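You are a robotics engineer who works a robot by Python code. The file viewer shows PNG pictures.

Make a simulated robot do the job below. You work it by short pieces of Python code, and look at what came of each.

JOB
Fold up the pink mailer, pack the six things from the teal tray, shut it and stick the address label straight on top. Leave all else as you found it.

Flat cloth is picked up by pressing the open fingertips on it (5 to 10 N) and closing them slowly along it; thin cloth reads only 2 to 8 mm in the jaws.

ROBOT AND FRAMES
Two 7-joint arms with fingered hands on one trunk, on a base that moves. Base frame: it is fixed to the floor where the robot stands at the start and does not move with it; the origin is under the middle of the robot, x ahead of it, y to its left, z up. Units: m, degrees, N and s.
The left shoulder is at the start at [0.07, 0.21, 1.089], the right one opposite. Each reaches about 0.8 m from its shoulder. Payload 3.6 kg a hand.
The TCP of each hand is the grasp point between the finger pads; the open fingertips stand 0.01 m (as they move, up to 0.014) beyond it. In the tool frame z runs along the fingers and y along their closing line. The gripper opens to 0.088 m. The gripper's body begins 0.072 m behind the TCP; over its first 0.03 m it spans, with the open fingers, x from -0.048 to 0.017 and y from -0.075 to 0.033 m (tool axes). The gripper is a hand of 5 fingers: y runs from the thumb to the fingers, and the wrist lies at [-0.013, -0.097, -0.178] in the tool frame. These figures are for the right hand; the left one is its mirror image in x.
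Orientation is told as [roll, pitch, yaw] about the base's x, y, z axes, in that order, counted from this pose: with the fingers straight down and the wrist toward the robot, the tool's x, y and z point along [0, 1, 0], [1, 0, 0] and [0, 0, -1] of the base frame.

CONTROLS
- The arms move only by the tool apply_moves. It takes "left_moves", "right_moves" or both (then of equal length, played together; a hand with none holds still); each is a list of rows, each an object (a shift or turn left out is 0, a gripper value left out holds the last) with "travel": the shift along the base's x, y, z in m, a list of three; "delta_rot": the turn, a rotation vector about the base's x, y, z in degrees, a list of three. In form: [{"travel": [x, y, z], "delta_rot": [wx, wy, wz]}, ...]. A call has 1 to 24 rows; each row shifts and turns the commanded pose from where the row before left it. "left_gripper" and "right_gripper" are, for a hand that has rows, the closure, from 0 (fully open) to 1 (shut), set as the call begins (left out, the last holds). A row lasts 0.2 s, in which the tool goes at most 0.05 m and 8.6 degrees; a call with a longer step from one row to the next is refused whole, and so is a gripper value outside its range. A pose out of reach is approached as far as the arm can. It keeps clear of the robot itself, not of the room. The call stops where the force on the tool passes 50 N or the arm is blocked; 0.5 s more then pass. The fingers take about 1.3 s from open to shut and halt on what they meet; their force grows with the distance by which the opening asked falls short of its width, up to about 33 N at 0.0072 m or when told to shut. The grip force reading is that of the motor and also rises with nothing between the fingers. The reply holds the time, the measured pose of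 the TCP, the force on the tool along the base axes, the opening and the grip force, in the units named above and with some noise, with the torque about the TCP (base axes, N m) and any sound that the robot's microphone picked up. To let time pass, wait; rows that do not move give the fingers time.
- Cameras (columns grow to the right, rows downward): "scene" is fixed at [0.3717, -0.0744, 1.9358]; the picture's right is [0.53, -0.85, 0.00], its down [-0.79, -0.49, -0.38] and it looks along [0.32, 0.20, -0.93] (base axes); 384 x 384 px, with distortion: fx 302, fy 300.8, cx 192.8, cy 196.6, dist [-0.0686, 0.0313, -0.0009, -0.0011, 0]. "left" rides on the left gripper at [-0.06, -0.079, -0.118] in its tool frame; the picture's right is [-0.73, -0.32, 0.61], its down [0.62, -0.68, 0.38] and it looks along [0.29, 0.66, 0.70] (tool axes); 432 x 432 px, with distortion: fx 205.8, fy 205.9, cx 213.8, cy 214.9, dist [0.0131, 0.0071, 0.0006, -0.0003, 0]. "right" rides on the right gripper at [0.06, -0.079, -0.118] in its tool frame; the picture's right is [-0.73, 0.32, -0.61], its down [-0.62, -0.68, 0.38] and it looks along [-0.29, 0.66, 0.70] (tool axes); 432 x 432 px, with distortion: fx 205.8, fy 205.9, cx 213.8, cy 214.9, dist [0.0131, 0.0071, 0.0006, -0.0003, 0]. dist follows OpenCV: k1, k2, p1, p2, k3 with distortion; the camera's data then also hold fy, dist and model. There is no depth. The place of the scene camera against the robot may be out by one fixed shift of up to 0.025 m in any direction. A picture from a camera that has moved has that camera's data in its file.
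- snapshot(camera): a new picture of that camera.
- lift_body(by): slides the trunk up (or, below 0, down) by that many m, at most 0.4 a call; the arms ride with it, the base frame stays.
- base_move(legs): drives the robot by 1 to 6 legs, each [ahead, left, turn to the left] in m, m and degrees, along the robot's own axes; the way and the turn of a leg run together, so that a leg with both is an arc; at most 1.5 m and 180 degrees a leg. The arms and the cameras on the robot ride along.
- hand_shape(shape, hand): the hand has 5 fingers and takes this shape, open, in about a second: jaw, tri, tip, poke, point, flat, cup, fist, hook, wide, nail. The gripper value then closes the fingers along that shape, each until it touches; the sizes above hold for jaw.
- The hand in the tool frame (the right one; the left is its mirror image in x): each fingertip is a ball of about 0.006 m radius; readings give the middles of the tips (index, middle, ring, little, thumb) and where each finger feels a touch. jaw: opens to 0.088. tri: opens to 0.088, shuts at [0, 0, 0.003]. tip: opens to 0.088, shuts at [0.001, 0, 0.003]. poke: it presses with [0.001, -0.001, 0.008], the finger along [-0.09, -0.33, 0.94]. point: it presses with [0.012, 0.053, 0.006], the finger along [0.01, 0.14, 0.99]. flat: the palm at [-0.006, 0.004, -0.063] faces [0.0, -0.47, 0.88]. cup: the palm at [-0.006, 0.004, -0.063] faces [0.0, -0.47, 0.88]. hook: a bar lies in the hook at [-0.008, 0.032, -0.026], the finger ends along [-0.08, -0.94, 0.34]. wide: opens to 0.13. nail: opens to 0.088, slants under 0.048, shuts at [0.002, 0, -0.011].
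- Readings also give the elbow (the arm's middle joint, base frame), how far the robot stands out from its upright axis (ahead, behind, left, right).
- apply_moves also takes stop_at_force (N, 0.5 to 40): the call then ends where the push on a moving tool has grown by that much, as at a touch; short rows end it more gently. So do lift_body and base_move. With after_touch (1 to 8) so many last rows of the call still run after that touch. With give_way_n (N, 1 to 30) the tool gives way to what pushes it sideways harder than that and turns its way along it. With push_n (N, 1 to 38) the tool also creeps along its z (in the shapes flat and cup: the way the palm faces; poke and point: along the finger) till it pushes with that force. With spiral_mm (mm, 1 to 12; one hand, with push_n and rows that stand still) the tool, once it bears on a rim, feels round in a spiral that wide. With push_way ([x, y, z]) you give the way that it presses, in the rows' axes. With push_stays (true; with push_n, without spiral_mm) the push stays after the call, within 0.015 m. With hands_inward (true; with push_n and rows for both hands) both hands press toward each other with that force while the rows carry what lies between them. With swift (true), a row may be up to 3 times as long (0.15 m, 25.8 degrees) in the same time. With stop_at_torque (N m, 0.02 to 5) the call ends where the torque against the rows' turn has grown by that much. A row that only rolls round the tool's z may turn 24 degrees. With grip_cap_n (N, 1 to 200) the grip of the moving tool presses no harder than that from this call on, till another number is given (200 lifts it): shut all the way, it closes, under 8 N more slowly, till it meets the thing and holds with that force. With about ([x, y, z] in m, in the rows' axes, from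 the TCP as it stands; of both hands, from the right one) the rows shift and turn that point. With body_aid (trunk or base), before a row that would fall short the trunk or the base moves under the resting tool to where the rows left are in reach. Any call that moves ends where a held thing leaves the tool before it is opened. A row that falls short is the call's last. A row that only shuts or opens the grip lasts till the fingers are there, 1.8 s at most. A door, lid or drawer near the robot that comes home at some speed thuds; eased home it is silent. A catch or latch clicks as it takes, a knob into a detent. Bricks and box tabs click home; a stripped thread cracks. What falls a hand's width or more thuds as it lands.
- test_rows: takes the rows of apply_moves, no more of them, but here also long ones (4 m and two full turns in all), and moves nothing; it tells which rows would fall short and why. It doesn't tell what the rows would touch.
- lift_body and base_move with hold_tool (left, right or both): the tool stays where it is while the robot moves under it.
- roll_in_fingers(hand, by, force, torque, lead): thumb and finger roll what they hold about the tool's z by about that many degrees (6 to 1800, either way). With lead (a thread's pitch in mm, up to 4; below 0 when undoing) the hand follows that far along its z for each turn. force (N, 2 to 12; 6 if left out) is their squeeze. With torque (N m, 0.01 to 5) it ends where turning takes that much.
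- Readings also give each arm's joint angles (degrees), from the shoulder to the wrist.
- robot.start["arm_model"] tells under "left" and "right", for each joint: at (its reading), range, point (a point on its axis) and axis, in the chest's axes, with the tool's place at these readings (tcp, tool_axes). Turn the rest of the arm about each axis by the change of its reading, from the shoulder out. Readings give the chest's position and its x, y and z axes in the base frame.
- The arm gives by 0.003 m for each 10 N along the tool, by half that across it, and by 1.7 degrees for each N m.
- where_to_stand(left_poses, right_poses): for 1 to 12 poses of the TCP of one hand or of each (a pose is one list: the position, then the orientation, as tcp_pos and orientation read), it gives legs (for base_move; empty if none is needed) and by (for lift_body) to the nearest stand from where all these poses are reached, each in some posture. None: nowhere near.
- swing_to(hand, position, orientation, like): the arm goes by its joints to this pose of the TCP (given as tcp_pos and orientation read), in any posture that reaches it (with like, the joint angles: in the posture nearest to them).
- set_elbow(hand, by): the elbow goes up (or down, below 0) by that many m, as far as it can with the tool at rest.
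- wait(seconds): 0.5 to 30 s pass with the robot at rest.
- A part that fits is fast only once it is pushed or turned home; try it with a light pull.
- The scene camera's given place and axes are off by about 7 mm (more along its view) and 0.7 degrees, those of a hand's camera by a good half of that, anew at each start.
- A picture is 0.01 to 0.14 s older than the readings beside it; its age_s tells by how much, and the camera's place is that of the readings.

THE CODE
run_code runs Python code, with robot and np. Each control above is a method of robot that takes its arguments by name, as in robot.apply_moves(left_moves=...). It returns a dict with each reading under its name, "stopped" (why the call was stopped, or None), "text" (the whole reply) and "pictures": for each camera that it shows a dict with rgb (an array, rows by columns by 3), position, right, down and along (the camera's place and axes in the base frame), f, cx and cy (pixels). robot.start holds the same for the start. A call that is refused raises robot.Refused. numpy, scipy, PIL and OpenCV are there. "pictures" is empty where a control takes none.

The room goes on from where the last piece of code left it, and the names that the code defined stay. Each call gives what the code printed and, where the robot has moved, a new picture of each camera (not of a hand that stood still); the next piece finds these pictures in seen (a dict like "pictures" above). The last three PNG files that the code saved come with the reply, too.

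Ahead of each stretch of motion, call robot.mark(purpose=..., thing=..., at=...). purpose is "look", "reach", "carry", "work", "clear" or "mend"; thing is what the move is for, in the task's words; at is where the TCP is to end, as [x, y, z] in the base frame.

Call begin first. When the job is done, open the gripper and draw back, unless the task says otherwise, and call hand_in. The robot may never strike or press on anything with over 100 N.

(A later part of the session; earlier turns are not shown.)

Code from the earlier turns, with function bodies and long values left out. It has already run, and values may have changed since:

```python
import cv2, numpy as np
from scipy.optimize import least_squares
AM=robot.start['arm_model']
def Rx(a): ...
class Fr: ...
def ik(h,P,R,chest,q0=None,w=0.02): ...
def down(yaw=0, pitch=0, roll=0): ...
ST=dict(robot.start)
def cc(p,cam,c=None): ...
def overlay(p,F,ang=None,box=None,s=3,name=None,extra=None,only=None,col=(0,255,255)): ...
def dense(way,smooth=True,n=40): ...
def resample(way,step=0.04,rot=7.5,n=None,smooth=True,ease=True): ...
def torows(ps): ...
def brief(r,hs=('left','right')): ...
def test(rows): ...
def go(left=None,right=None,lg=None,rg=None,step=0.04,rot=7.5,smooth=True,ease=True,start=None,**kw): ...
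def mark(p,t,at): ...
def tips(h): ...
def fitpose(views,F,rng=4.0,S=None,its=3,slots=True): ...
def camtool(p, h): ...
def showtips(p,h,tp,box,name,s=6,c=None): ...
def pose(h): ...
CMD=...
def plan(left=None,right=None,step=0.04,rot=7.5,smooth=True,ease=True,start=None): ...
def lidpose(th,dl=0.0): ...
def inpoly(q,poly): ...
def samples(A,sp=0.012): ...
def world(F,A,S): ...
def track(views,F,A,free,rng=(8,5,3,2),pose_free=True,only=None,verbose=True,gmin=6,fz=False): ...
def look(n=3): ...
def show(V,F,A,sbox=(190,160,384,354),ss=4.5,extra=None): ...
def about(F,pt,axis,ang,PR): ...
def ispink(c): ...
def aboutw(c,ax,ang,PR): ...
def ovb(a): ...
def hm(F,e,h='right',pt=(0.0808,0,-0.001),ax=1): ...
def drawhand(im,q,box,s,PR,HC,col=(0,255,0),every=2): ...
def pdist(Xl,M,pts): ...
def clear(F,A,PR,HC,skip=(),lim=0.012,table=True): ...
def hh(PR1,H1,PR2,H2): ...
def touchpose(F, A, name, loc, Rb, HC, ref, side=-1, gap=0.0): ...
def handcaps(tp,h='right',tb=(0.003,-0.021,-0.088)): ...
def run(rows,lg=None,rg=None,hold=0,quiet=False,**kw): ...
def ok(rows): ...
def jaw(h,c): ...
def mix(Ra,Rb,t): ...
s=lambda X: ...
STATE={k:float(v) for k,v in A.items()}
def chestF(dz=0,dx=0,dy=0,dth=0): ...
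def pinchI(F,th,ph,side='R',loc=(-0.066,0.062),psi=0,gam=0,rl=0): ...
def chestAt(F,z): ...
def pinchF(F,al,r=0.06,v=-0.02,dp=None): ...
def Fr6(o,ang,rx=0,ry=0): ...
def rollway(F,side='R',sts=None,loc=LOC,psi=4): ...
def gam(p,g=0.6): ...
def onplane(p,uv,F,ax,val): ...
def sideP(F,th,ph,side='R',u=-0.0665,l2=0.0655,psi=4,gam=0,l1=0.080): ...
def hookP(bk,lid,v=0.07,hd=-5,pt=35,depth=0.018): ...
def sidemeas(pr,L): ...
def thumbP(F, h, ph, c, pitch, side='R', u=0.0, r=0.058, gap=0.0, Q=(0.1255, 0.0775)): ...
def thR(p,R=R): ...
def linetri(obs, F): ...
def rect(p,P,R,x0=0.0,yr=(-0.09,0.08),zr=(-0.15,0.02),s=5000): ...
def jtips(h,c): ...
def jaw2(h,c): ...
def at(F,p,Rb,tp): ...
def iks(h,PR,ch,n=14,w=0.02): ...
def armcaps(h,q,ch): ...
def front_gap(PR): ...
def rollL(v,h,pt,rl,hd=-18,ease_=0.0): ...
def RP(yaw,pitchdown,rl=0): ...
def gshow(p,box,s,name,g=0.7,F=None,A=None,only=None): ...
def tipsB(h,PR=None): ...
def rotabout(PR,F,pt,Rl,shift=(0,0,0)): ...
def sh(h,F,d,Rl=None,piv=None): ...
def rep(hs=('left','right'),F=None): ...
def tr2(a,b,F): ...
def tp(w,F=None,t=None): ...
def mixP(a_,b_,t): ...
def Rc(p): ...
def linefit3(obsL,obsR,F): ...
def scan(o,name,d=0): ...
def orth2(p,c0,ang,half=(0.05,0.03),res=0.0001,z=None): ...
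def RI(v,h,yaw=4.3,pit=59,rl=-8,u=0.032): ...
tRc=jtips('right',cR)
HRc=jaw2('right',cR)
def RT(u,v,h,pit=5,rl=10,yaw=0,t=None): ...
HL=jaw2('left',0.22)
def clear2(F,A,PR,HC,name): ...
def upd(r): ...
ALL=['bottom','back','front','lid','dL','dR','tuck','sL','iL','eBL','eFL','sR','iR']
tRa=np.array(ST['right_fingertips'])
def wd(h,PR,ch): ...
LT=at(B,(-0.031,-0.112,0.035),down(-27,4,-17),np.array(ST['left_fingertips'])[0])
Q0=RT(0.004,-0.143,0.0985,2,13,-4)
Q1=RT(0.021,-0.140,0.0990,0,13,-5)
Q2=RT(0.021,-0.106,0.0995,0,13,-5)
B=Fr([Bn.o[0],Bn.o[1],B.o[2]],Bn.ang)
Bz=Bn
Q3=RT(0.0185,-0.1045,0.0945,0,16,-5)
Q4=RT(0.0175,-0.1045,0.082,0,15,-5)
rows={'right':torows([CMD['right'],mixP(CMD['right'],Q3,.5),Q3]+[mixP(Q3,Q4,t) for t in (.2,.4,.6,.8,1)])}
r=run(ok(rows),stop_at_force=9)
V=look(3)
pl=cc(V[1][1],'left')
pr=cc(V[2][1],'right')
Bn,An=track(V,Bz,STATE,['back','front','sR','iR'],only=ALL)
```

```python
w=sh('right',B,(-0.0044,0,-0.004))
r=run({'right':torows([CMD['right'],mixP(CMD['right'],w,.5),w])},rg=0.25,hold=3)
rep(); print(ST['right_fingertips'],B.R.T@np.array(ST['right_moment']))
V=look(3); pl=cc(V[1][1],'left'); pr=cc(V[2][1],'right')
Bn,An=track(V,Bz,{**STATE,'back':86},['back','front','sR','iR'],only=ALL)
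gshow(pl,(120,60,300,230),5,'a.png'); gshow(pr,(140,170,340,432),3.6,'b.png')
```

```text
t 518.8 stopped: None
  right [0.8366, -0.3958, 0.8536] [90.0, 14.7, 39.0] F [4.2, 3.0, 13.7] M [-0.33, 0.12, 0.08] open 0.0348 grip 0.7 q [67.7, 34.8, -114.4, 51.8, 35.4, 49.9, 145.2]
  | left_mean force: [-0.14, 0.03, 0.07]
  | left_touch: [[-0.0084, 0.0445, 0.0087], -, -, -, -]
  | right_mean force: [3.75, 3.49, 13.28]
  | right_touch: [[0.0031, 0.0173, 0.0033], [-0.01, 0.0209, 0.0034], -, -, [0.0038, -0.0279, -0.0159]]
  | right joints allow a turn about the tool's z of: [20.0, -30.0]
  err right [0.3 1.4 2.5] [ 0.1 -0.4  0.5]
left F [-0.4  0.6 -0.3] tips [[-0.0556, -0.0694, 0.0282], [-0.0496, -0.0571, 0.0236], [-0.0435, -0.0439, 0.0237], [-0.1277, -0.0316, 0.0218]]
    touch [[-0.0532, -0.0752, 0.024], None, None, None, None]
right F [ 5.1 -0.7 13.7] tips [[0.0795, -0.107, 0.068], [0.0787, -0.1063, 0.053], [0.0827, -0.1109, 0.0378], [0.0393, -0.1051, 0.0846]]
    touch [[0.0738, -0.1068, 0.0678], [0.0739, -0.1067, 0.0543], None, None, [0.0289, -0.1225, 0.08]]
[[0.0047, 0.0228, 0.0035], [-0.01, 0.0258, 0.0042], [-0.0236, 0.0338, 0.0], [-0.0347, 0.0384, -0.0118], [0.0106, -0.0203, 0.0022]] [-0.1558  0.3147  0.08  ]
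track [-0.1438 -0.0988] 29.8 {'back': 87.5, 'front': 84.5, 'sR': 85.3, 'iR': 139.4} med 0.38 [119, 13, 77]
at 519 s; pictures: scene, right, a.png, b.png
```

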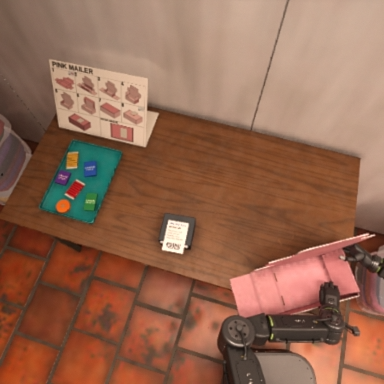

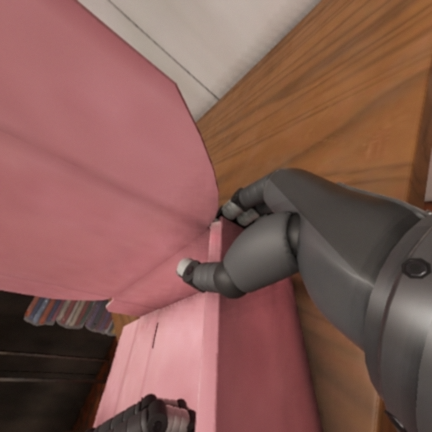

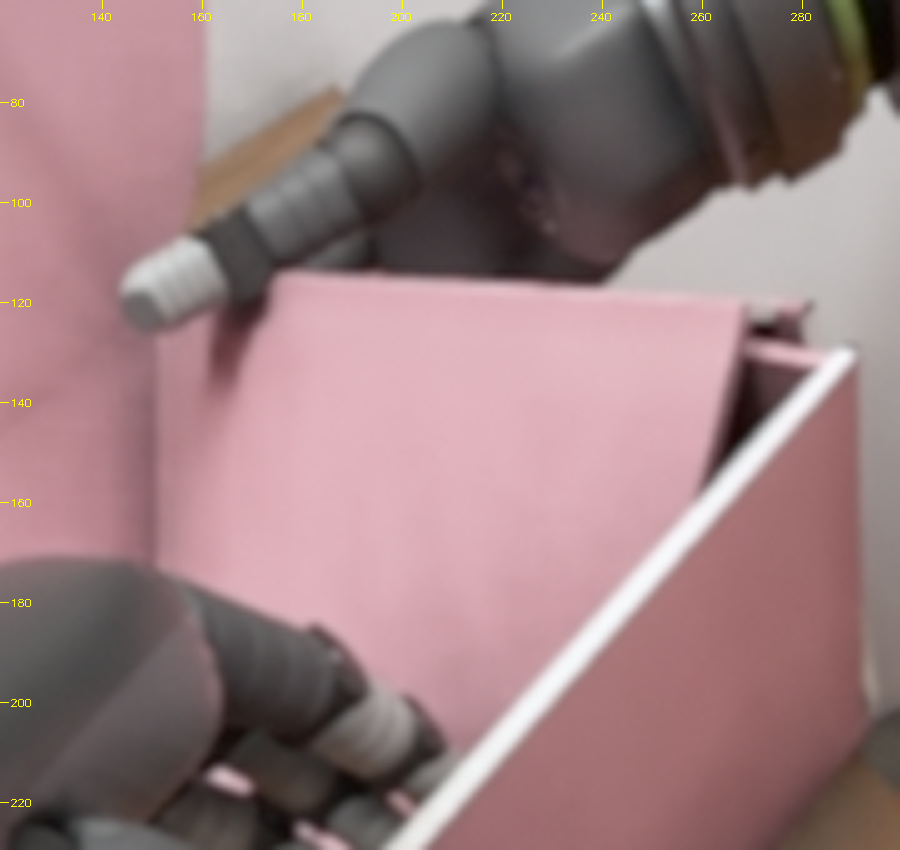

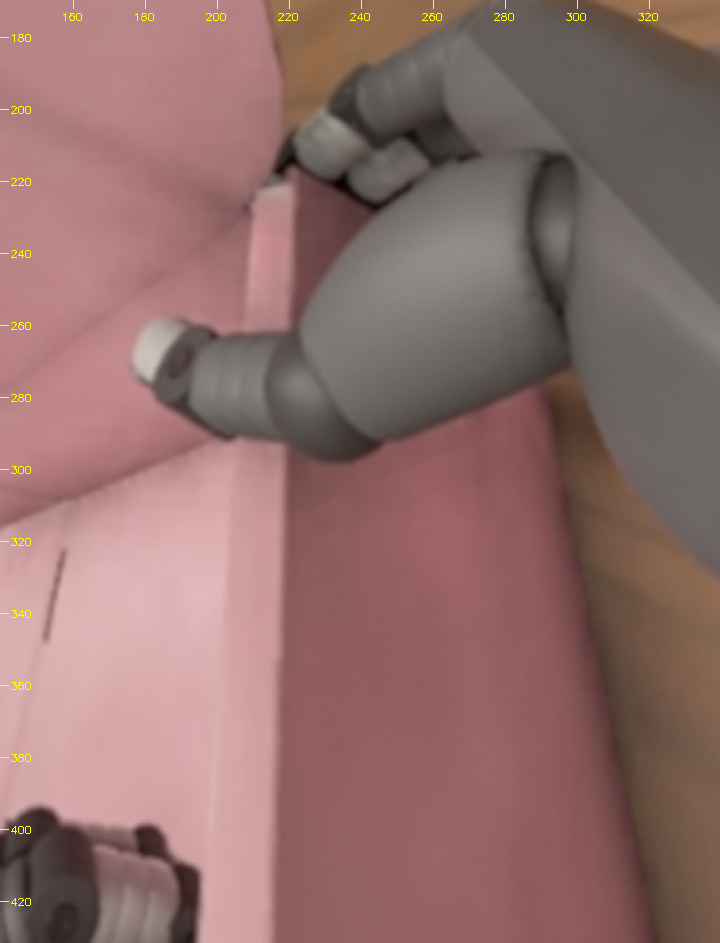

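```python
V=look(4); pl=cc(V[1][1],'left'); pr=cc(V[2][1],'right')
Bn,An=track(V,Bn,{**An,'front':80,'back':90},['back','front','sR','iR','lid'],only=ALL,rng=(10,8,5,3,2))
show(V,Bn,An,sbox=(170,150,384,364),ss=4)
B=Fr([Bn.o[0],Bn.o[1],B.o[2]],Bn.ang); Bz=Bn; STATE.update(An)
r=upd(robot.wait(seconds=0.5)); rep(); print(ST['right_opening'],ST['right_finger_force'])
tLc=np.array(ST['left_fingertips']); print(tLc.tolist())
print(least_squares(lambda x:(down(*x)-B.R.T@CMD['left'][1]).ravel(),[-25,4,-17]).x.round(1), tp(CMD['left'],t=tLc)[[0,4]].round(4))
for h_,u_ in ((0.035,-0.031),(0.028,-0.031),(0.028,-0.034),(0.028,-0.037),(0.024,-0.037)):
    w=at(B,(u_,-0.1137,h_),down(-25,4,-17),tLc[0]); print(h_,u_,clear(Bz,{**STATE,'front':90,'iR':180,'sR':90},w,HL,skip=('eBR','eFR')),hh(w,HL,pose('right'),jaw2('right',0.55)))
```

```text
track [-0.1424 -0.1006] 29.7 {'back': 91.5, 'front': 79.9, 'sR': 86.8, 'iR': 137.3, 'lid': -1.1} med 0.5 [151, 31, 105]
left F [0.6 0.8 0.6] tips [[-0.0485, -0.0651, 0.0275], [-0.0416, -0.0528, 0.0236], [-0.0349, -0.0399, 0.0237], [-0.1187, -0.0244, 0.0218]]
    touch [[-0.0468, -0.072, 0.0243], None, None, None, None]
right F [ 4.9 -0.4 11.9] tips [[0.0851, -0.1075, 0.0678], [0.0843, -0.1079, 0.0537], [0.0881, -0.1114, 0.0377], [0.0436, -0.1036, 0.0855]]
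    touch [None, [0.0792, -0.1077, 0.054], None, None, [0.0326, -0.1222, 0.0789]]
0.0363 0.4
[[-0.0057, 0.0399, 0.004], [0.0089, 0.0403, 0.0037], [0.0228, 0.0405, -0.0005], [0.0352, 0.04, -0.012], [-0.0008, -0.0413, 0.0025]]
[-27.   4. -17.] [[-0.0493 -0.067   0.026 ]
 [-0.1191 -0.0257  0.0204]]
0.035 -0.031 {'front': (3, 'tb'), 'sR': (6, 'f0'), 'iR': (0, 'f0')} (39, 'f1p', 't0')
0.028 -0.031 {'front': (-1, 'tb'), 'sR': (6, 'f0'), 'iR': (0, 'f0')} (39, 'f1p', 't0')
0.028 -0.034 {'front': (2, 'tb'), 'sR': (6, 'f0'), 'iR': (0, 'f0')} (41, 'f1p', 't0')
0.028 -0.037 {'front': (4, 'tb'), 'sR': (6, 'f0'), 'iR': (0, 'f0')} (44, 'f1p', 't0')
0.024 -0.037 {'front': (2, 'tb'), 'sR': (6, 'f0'), 'iR': (0, 'f0')} (45, 'f1p', 't0')
at 519 s; pictures: scene, a.png, b.png, c.png
```

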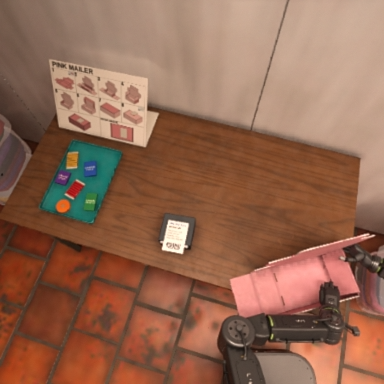

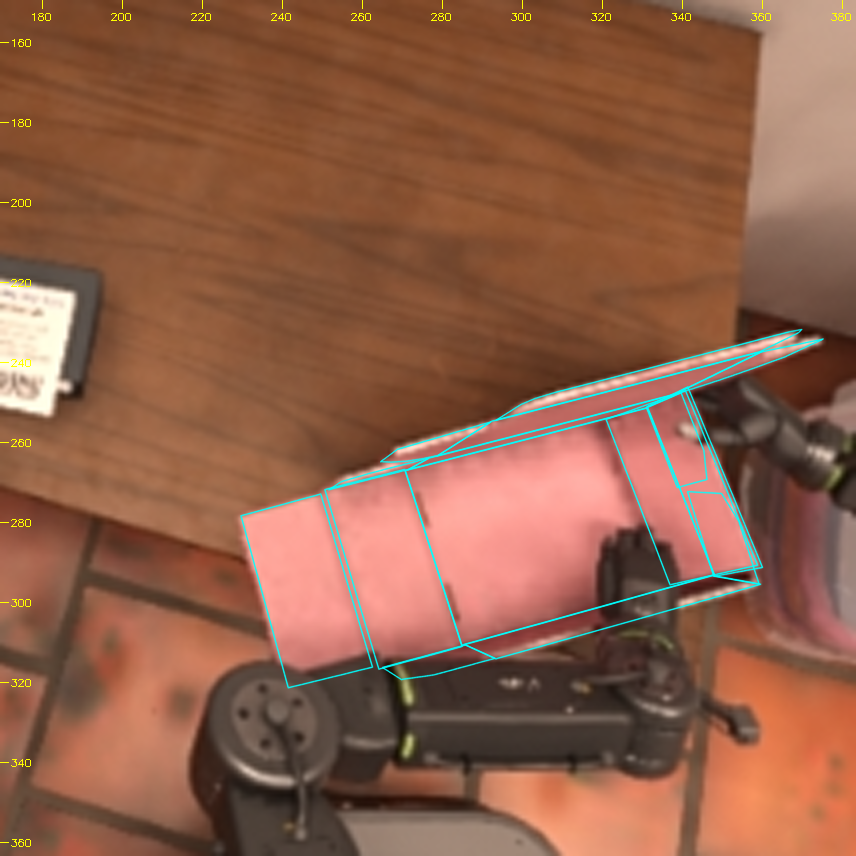

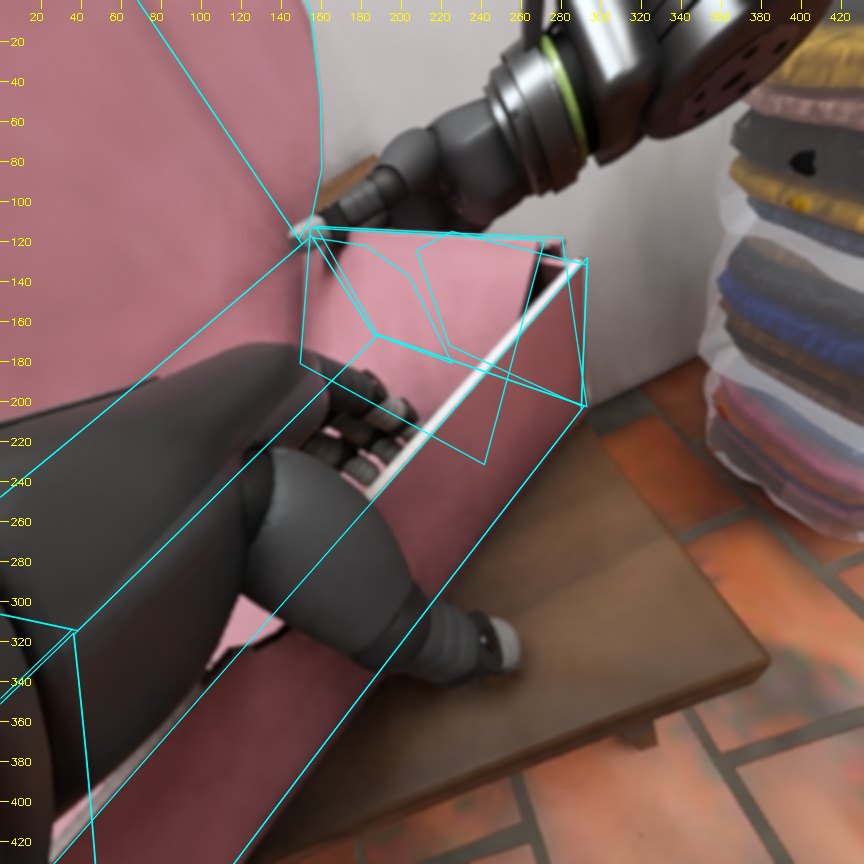

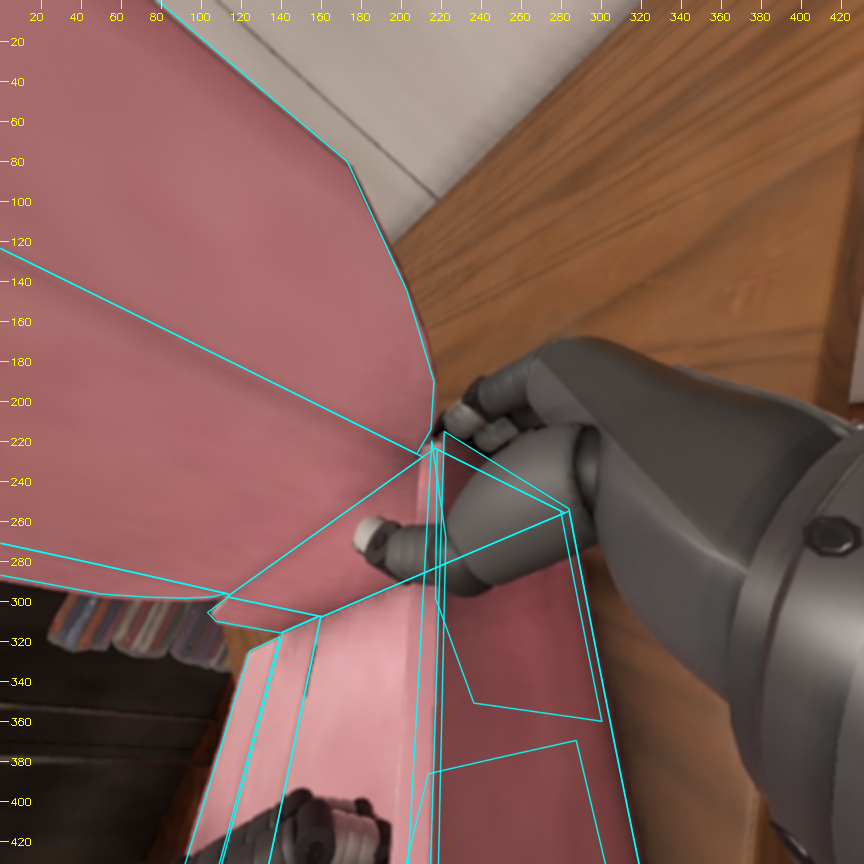

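```python
def LI(u,v,h,yaw=-27): return at(B,(u,v,h),down(yaw,4,-17),tLc[0])
W=[LI(-0.036,-0.078,0.0265),LI(-0.031,-0.090,0.0265),LI(-0.030,-0.103,0.0265)]
mark('work','right inner wall: press it out against the ears',W[-1][0])
r=run(ok(plan(left=W,step=0.006)),hold=1)
rep(); print(ST['right_opening'],ST['left_opening'])
V=look(3); pl=cc(V[1][1],'left'); pr=cc(V[2][1],'right')
Bn,An=track(V,Bz,{**STATE,'front':88,'iR':168},['back','front','sR','iR'],only=ALL)
show(V,Bn,An,sbox=(170,150,384,364),ss=4)
```

```text
TEST 9 rows: every row is in reach
left fingertips at the last pose, as now bent (base frame): [[0.767, -0.457, 0.813], [0.763, -0.444, 0.809], [0.759, -0.43, 0.809], [0.752, -0.415, 0.817], [0.689, -0.478, 0.808]]
t 521.5 stopped: None
  left [0.7274, -0.4647, 0.8124] [-16.4, -4.2, 19.5] F [-5.1, 0.2, 0.4] M [0.05, -0.11, 0.07] open 0.0682 grip 0.1 q [61.5, 10.0, -93.7, 93.6, 20.8, -62.0, 91.9]
  | left_touch: [[-0.0078, 0.0439, 0.0092], -, -, -, [0.0011, -0.0268, -0.0516]]
  | right_touch: [-, [-0.0095, 0.0207, 0.0036], -, -, [0.0037, -0.029, -0.0162]]
  | left joints allow a turn about the tool's z of: [140.0, -90.0]
  err left [-1.6  1.4  1.6] [ 0.5 -0.1  0.8]
left F [-3.4  3.8  0.4] tips [[-0.029, -0.1004, 0.029], [-0.0229, -0.0882, 0.0244], [-0.0163, -0.0752, 0.0245], [-0.1001, -0.0601, 0.0223]]
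    touch [[-0.0275, -0.1055, 0.0241], None, None, None, [-0.083, -0.0493, 0.0745]]
right F [ 5.9  0.5 10.7] tips [[0.0875, -0.108, 0.0696], [0.0844, -0.1081, 0.0551], [0.0886, -0.1109, 0.039], [0.0438, -0.1035, 0.0849]]
    touch [None, [0.08, -0.1063, 0.056], None, None, [0.0333, -0.1208, 0.0815]]
0.0373 0.0682
track [-0.1444 -0.1   ] 29.5 {'back': 91.4, 'front': 88.3, 'sR': 87.5, 'iR': 167.9} med 0.53 [137, 23, 62]
at 522 s; pictures: scene, left, a.png, b.png, c.png
```

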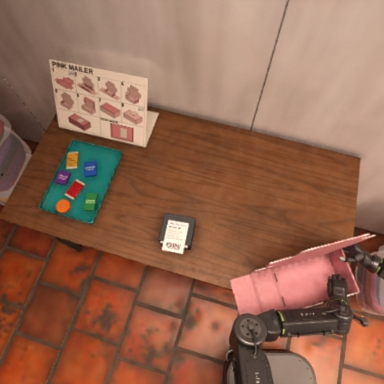

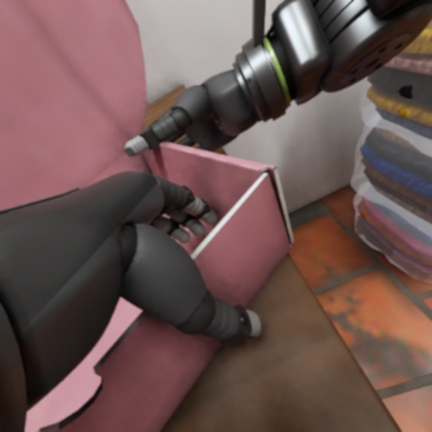

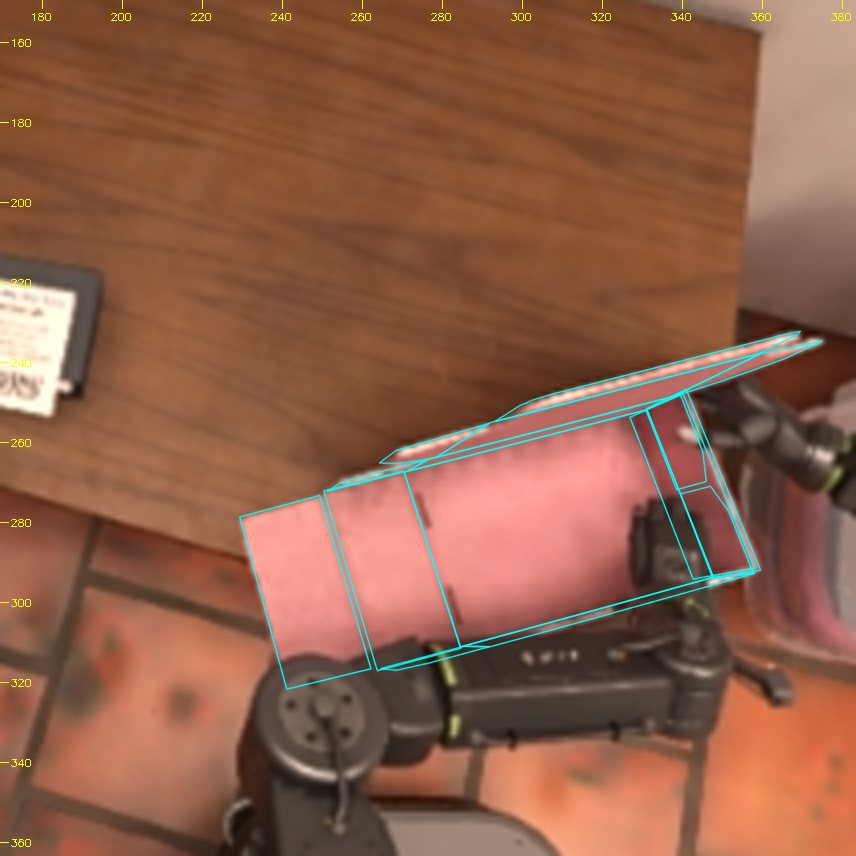

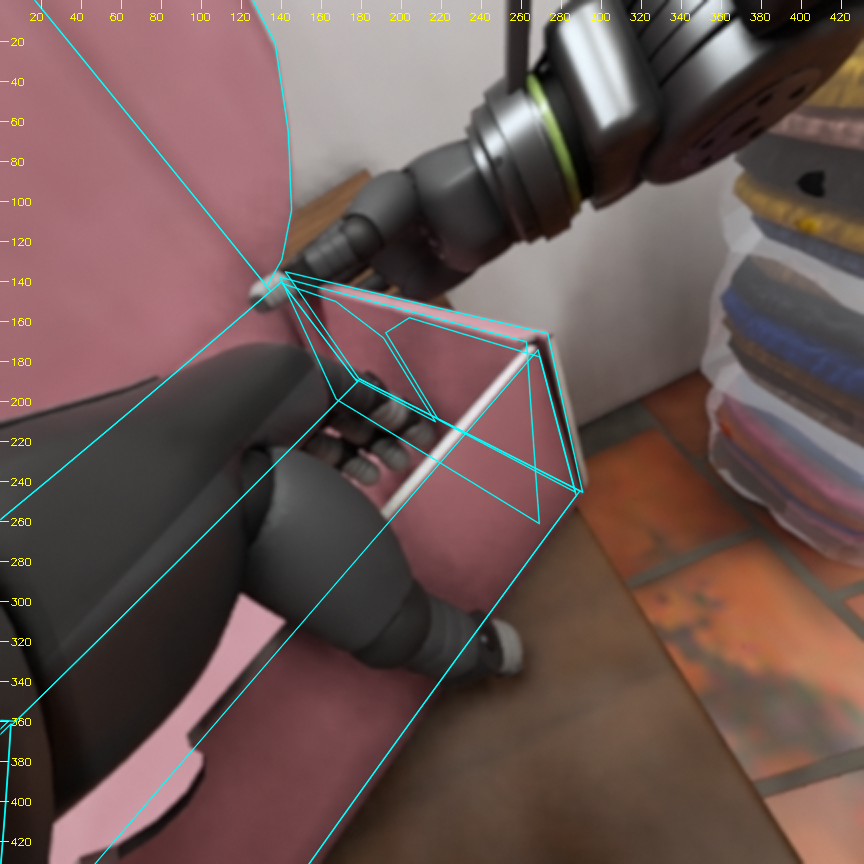

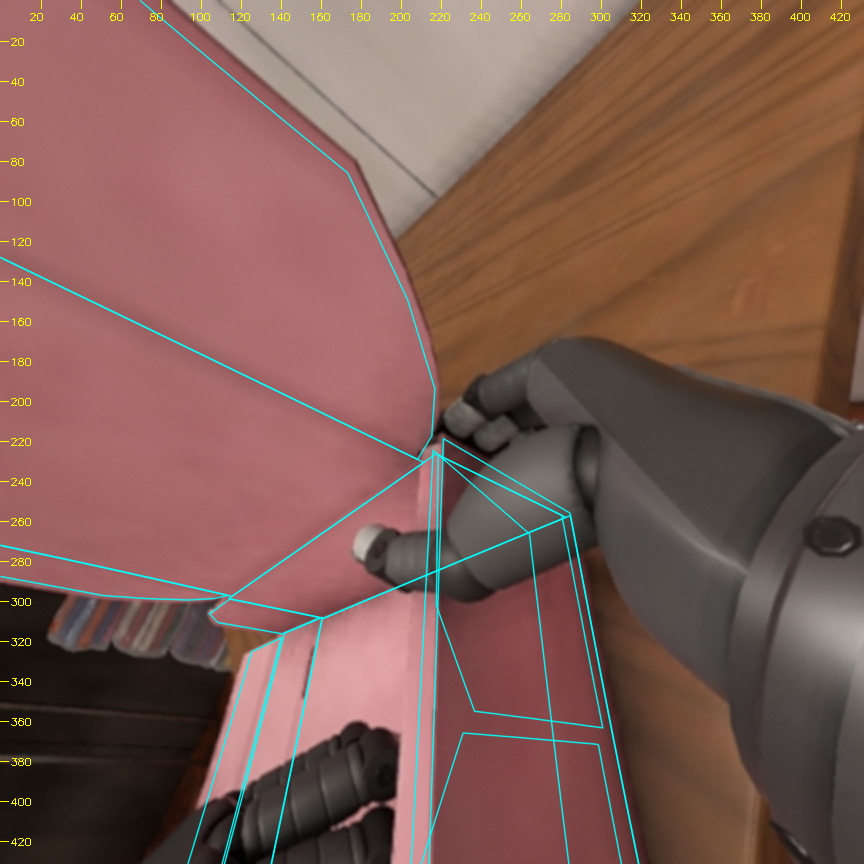

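```python
wl=LI(-0.0295,-0.1125,0.0255); wr=sh('right',B,(0,0,-0.005))
rows={'left':torows([mixP(CMD['left'],wl,t) for t in (0,.25,.5,.75,1,1,1)]),'right':torows([mixP(CMD['right'],wr,t) for t in (0,0,0,.25,.5,.75,1)])}
r=run(rows,hold=2)
rep(); print(ST['right_fingertips'])
V=look(3); pl=cc(V[1][1],'left'); pr=cc(V[2][1],'right')
gshow(pl,(110,110,300,280),5,'a.png'); gshow(pr,(140,170,340,432),3.6,'b.png')
```

```text
t 523.4 stopped: None
  left [0.7324, -0.4729, 0.8122] [-16.5, -4.5, 19.5] F [-9.7, -2.2, 3.3] M [0.09, -0.31, 0.18] open 0.0693 grip 0.1 q [61.2, 8.3, -93.5, 91.7, 20.5, -61.7, 91.8]
  right [0.8369, -0.3962, 0.8503] [89.8, 15.0, 39.2] F [4.2, 2.5, 15.6] M [-0.51, 0.19, 0.06] open 0.0385 grip 1.3 q [67.1, 33.7, -114.6, 49.6, 35.2, 50.9, 146.0]
  | left_mean force: [-9.46, -1.05, 2.34]
  | left_touch: [[-0.008, 0.0445, 0.0099], -, -, -, [0.0013, -0.0282, -0.0524]]
  | right_mean force: [4.13, 3.01, 15.89]
  | right_touch: [-, [-0.0099, 0.0192, 0.0021], -, -, [0.0046, -0.0301, -0.0168]]
  | left joints allow a turn about the tool's z of: [130.0, -90.0]
  | right joints allow a turn about the tool's z of: [20.0, -20.0]
  err left [-3.   1.3  3.8] [ 0.6 -0.5  0.7]
  err right [0.1 1.6 6.1] [-0.  -0.1  0.7]
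left F [-8.3  5.4  3.3] tips [[-0.0296, -0.109, 0.0305], [-0.0235, -0.0967, 0.0259], [-0.0169, -0.0838, 0.026], [-0.0998, -0.0679, 0.0221]]
    touch [[-0.0276, -0.1147, 0.0251], None, None, None, [-0.0849, -0.0567, 0.0761]]
right F [ 4.7 -1.3 15.6] tips [[0.0874, -0.1082, 0.0669], [0.0843, -0.1084, 0.0524], [0.0884, -0.1112, 0.0363], [0.0424, -0.1033, 0.0852]]
    touch [None, [0.0781, -0.1079, 0.0533], None, None, [0.0324, -0.1216, 0.08]]
[[0.0056, 0.0246, 0.0028], [-0.0092, 0.0254, 0.0023], [-0.0236, 0.0338, 0.0], [-0.0359, 0.0384, -0.0098], [0.0117, -0.0238, 0.0025]]
at 523 s; pictures: scene, left, a.png, b.png
```

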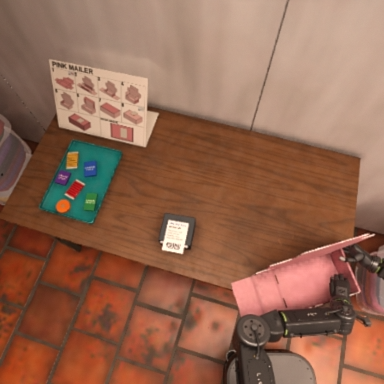

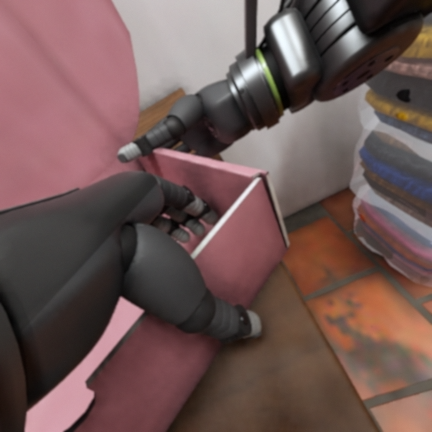

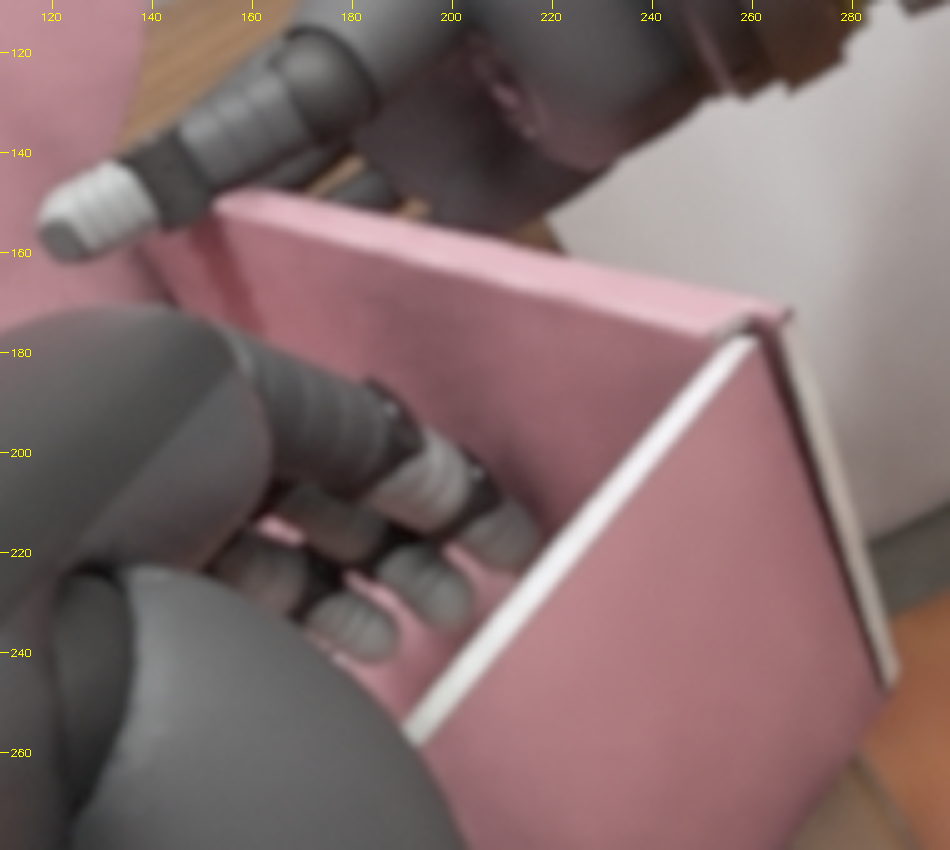

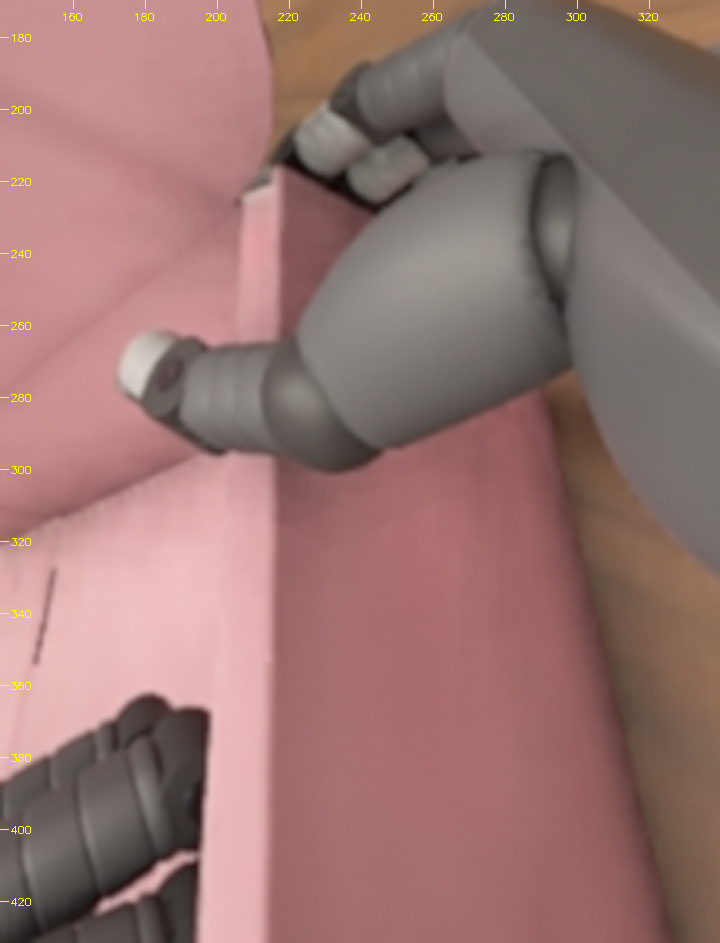

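```python
wl=LI(-0.0300,-0.1185,0.0250); wr=sh('right',B,(0,0,-0.003),Rx(-4),(0.0324,-0.1216,0.08))
print((B.R.T@wr[1])[:,2])
ts=np.linspace(0,1,9)
rows={'left':torows([mixP(CMD['left'],wl,t) for t in ts]),'right':torows([mixP(CMD['right'],wr,min(1,2*t)) for t in ts])}
r=run(ok(rows),hold=2)
rep(); print(ST['right_fingertips'])
V=look(3); pl=cc(V[1][1],'left'); pr=cc(V[2][1],'right')
Bn,An=track(V,Bn,{**An,'iR':178},['back','front','sR','iR'],only=ALL)
gshow(pl,(110,110,300,280),5,'a.png'); gshow(pr,(140,170,340,432),3.6,'b.png')
```

```text
[ 0.1253  0.9897 -0.0692]
TEST 8 rows: every row is in reach
left fingertips at the last pose, as now bent (base frame): [[0.778, -0.468, 0.812], [0.774, -0.455, 0.807], [0.77, -0.441, 0.807], [0.763, -0.427, 0.815], [0.7, -0.49, 0.805]]
right fingertips at the last pose, as now bent (base frame): [[0.852, -0.381, 0.839], [0.851, -0.383, 0.825], [0.858, -0.383, 0.81], [0.866, -0.392, 0.797], [0.817, -0.409, 0.857]]
t 525.9 stopped: None
  left [0.7344, -0.4756, 0.8115] [-16.2, -4.6, 20.0] F [-12.7, -0.7, 2.5] M [0.24, -0.26, 0.38] open 0.0697 grip 0.0 q [62.2, 7.3, -94.4, 90.8, 20.9, -62.0, 92.9]
  right [0.8361, -0.3983, 0.8475] [85.7, 14.6, 38.3] F [7.1, 3.3, 18.8] M [-0.49, 0.28, 0.24] open 0.0386 grip 0.4 q [69.0, 34.9, -115.7, 52.5, 33.6, 47.4, 144.7]
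  | left_mean force: [-12.36, 0.04, 3.44]
  | left_touch: [[-0.0073, 0.0431, 0.0083], -, -, -, [-0.0001, -0.0269, -0.0522]]
  | right_mean force: [6.66, 2.76, 18.18]
  | right_touch: [-, [-0.0104, 0.0203, 0.0023], -, -, [0.0062, -0.0308, -0.0174]]
  | left joints allow a turn about the tool's z of: [130.0, -80.0]
  | right joints allow a turn about the tool's z of: [20.0, -30.0]
  err left [-3.8  1.9  4.5] [ 0.8 -0.3  1.3]
  err right [-0.1  2.6  5.9] [-0.2 -0.1  0.8]
left F [-9.3  8.6  2.5] tips [[-0.0311, -0.1109, 0.0302], [-0.024, -0.1013, 0.0261], [-0.0175, -0.0883, 0.0262], [-0.1006, -0.0731, 0.0223]]
    touch [[-0.0288, -0.1177, 0.0265], None, None, None, [-0.0853, -0.0638, 0.0767]]
right F [ 7.3 -2.8 18.8] tips [[0.088, -0.1087, 0.0628], [0.0854, -0.1088, 0.0482], [0.089, -0.1139, 0.0325], [0.0432, -0.1025, 0.0828]]
    touch [None, [0.0797, -0.1094, 0.0485], None, None, [0.0327, -0.1217, 0.0787]]
[[0.0056, 0.0246, 0.0028], [-0.0092, 0.0258, 0.0035], [-0.0236, 0.0338, 0.0], [-0.0359, 0.0384, -0.0098], [0.0136, -0.0242, 0.0026]]
track [-0.1464 -0.1059] 32.1 {'back': 91.2, 'front': 89.8, 'sR': 87.3, 'iR': 175.0} med 0.29 [122, 20, 79]
at 526 s; pictures: scene, right, a.png, b.png
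```

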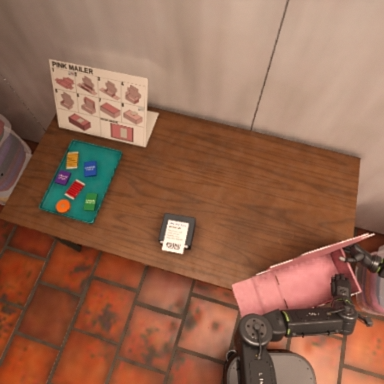

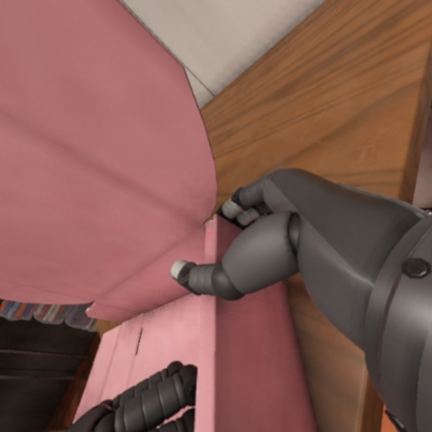

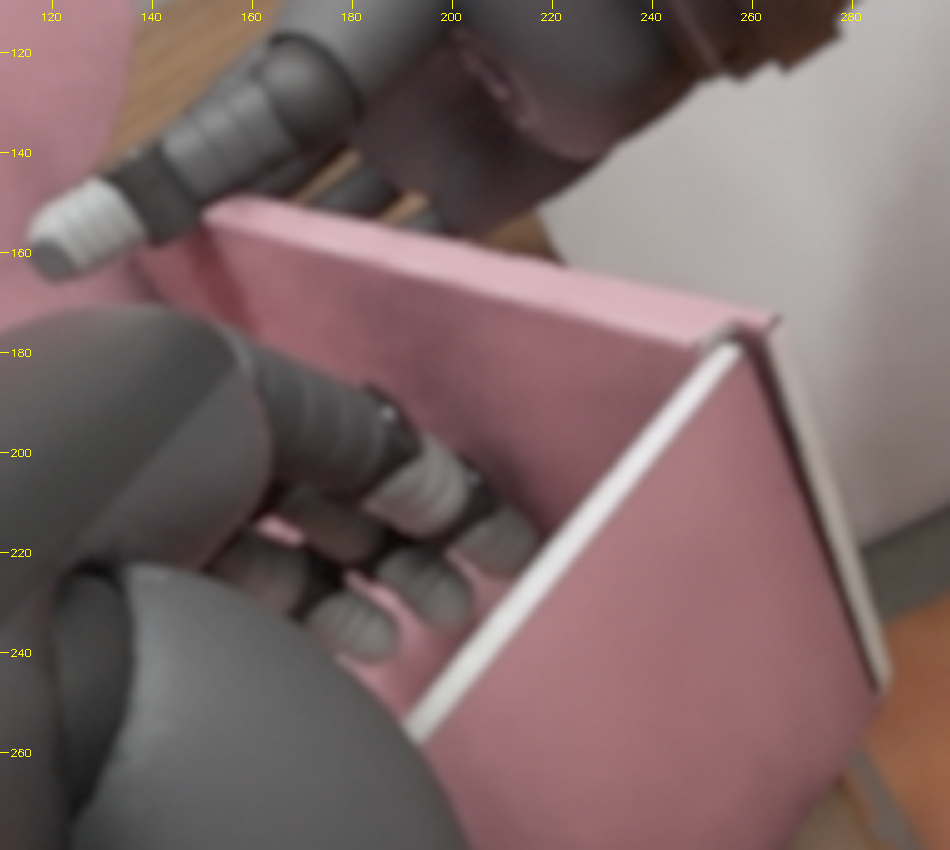

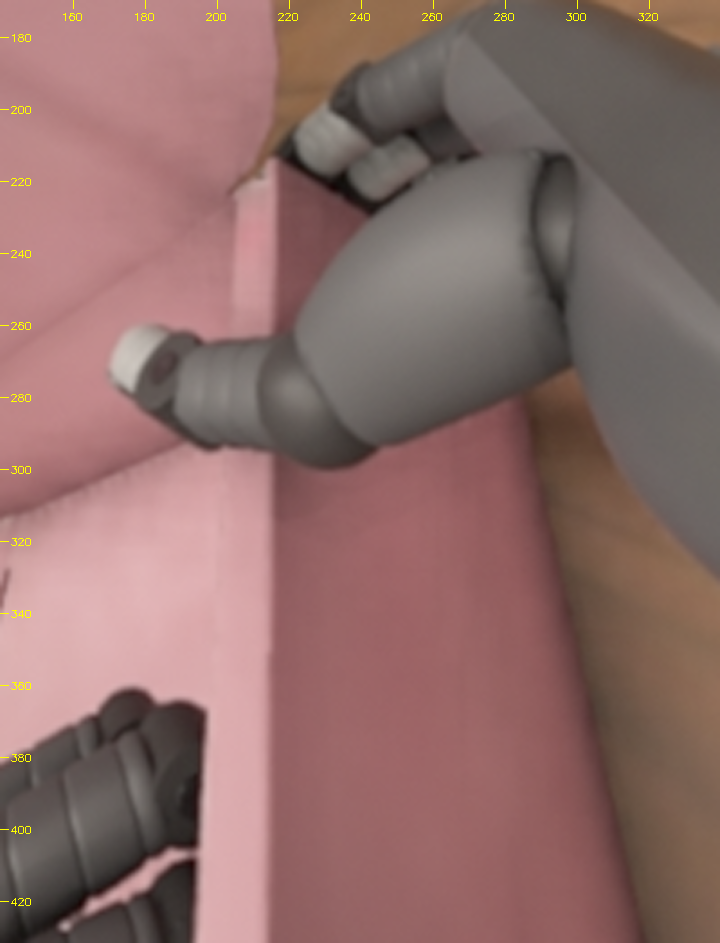

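```python
B=Fr([Bn.o[0],Bn.o[1],B.o[2]],Bn.ang); Bz=Bn; STATE.update(An)
rep()
V=look(6); pl=cc(V[1][1],'left'); pr=cc(V[2][1],'right')
Bn,An=track(V,Bz,STATE,['back','front','sR','iR'],only=ALL)
for nm,uv,ax,val in [('inner top corner',(248,178.5),0,-0.078),('outer top',(264.5,174),0,-0.082),('outer foot',(288,244),0,-0.082),('front top',(257,179.5),0,-0.082)]: print(nm,onplane(pl,uv,B,ax,val).round(4))
gshow(pl,(150,170,250,260),10,'a.png',0.6); overlay(cc(V[0][1],'scene'),None,None,(290,230,380,320),10,'b.png'); overlay(pl,Bn,An,(110,110,300,280),5,'c.png')
```

```text
left F [-9.   9.   2.5] tips [[-0.0297, -0.1071, 0.0302], [-0.0221, -0.0978, 0.0261], [-0.0151, -0.0851, 0.0262], [-0.0975, -0.0663, 0.0223]]
    touch [[-0.0276, -0.1139, 0.0265], None, None, None, [-0.0817, -0.0577, 0.0767]]
right F [ 7.2 -3.1 18.8] tips [[0.0895, -0.11, 0.0628], [0.0869, -0.11, 0.0482], [0.0902, -0.1152, 0.0325], [0.045, -0.1018, 0.0828]]
    touch [None, [0.0811, -0.1103, 0.0485], None, None, [0.0337, -0.1206, 0.0787]]
track [-0.1452 -0.1079] 32.2 {'back': 91.2, 'front': 89.4, 'sR': 89.4, 'iR': 173.6} med 0.35 [122, 17, 87]
inner top corner [-0.078  -0.1206  0.079 ]
outer top [-0.082  -0.1286  0.0758]
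outer foot [-0.082  -0.1298  0.0001]
front top [-0.082  -0.1225  0.0776]
at 526 s; pictures: a.png, b.png, c.png
```

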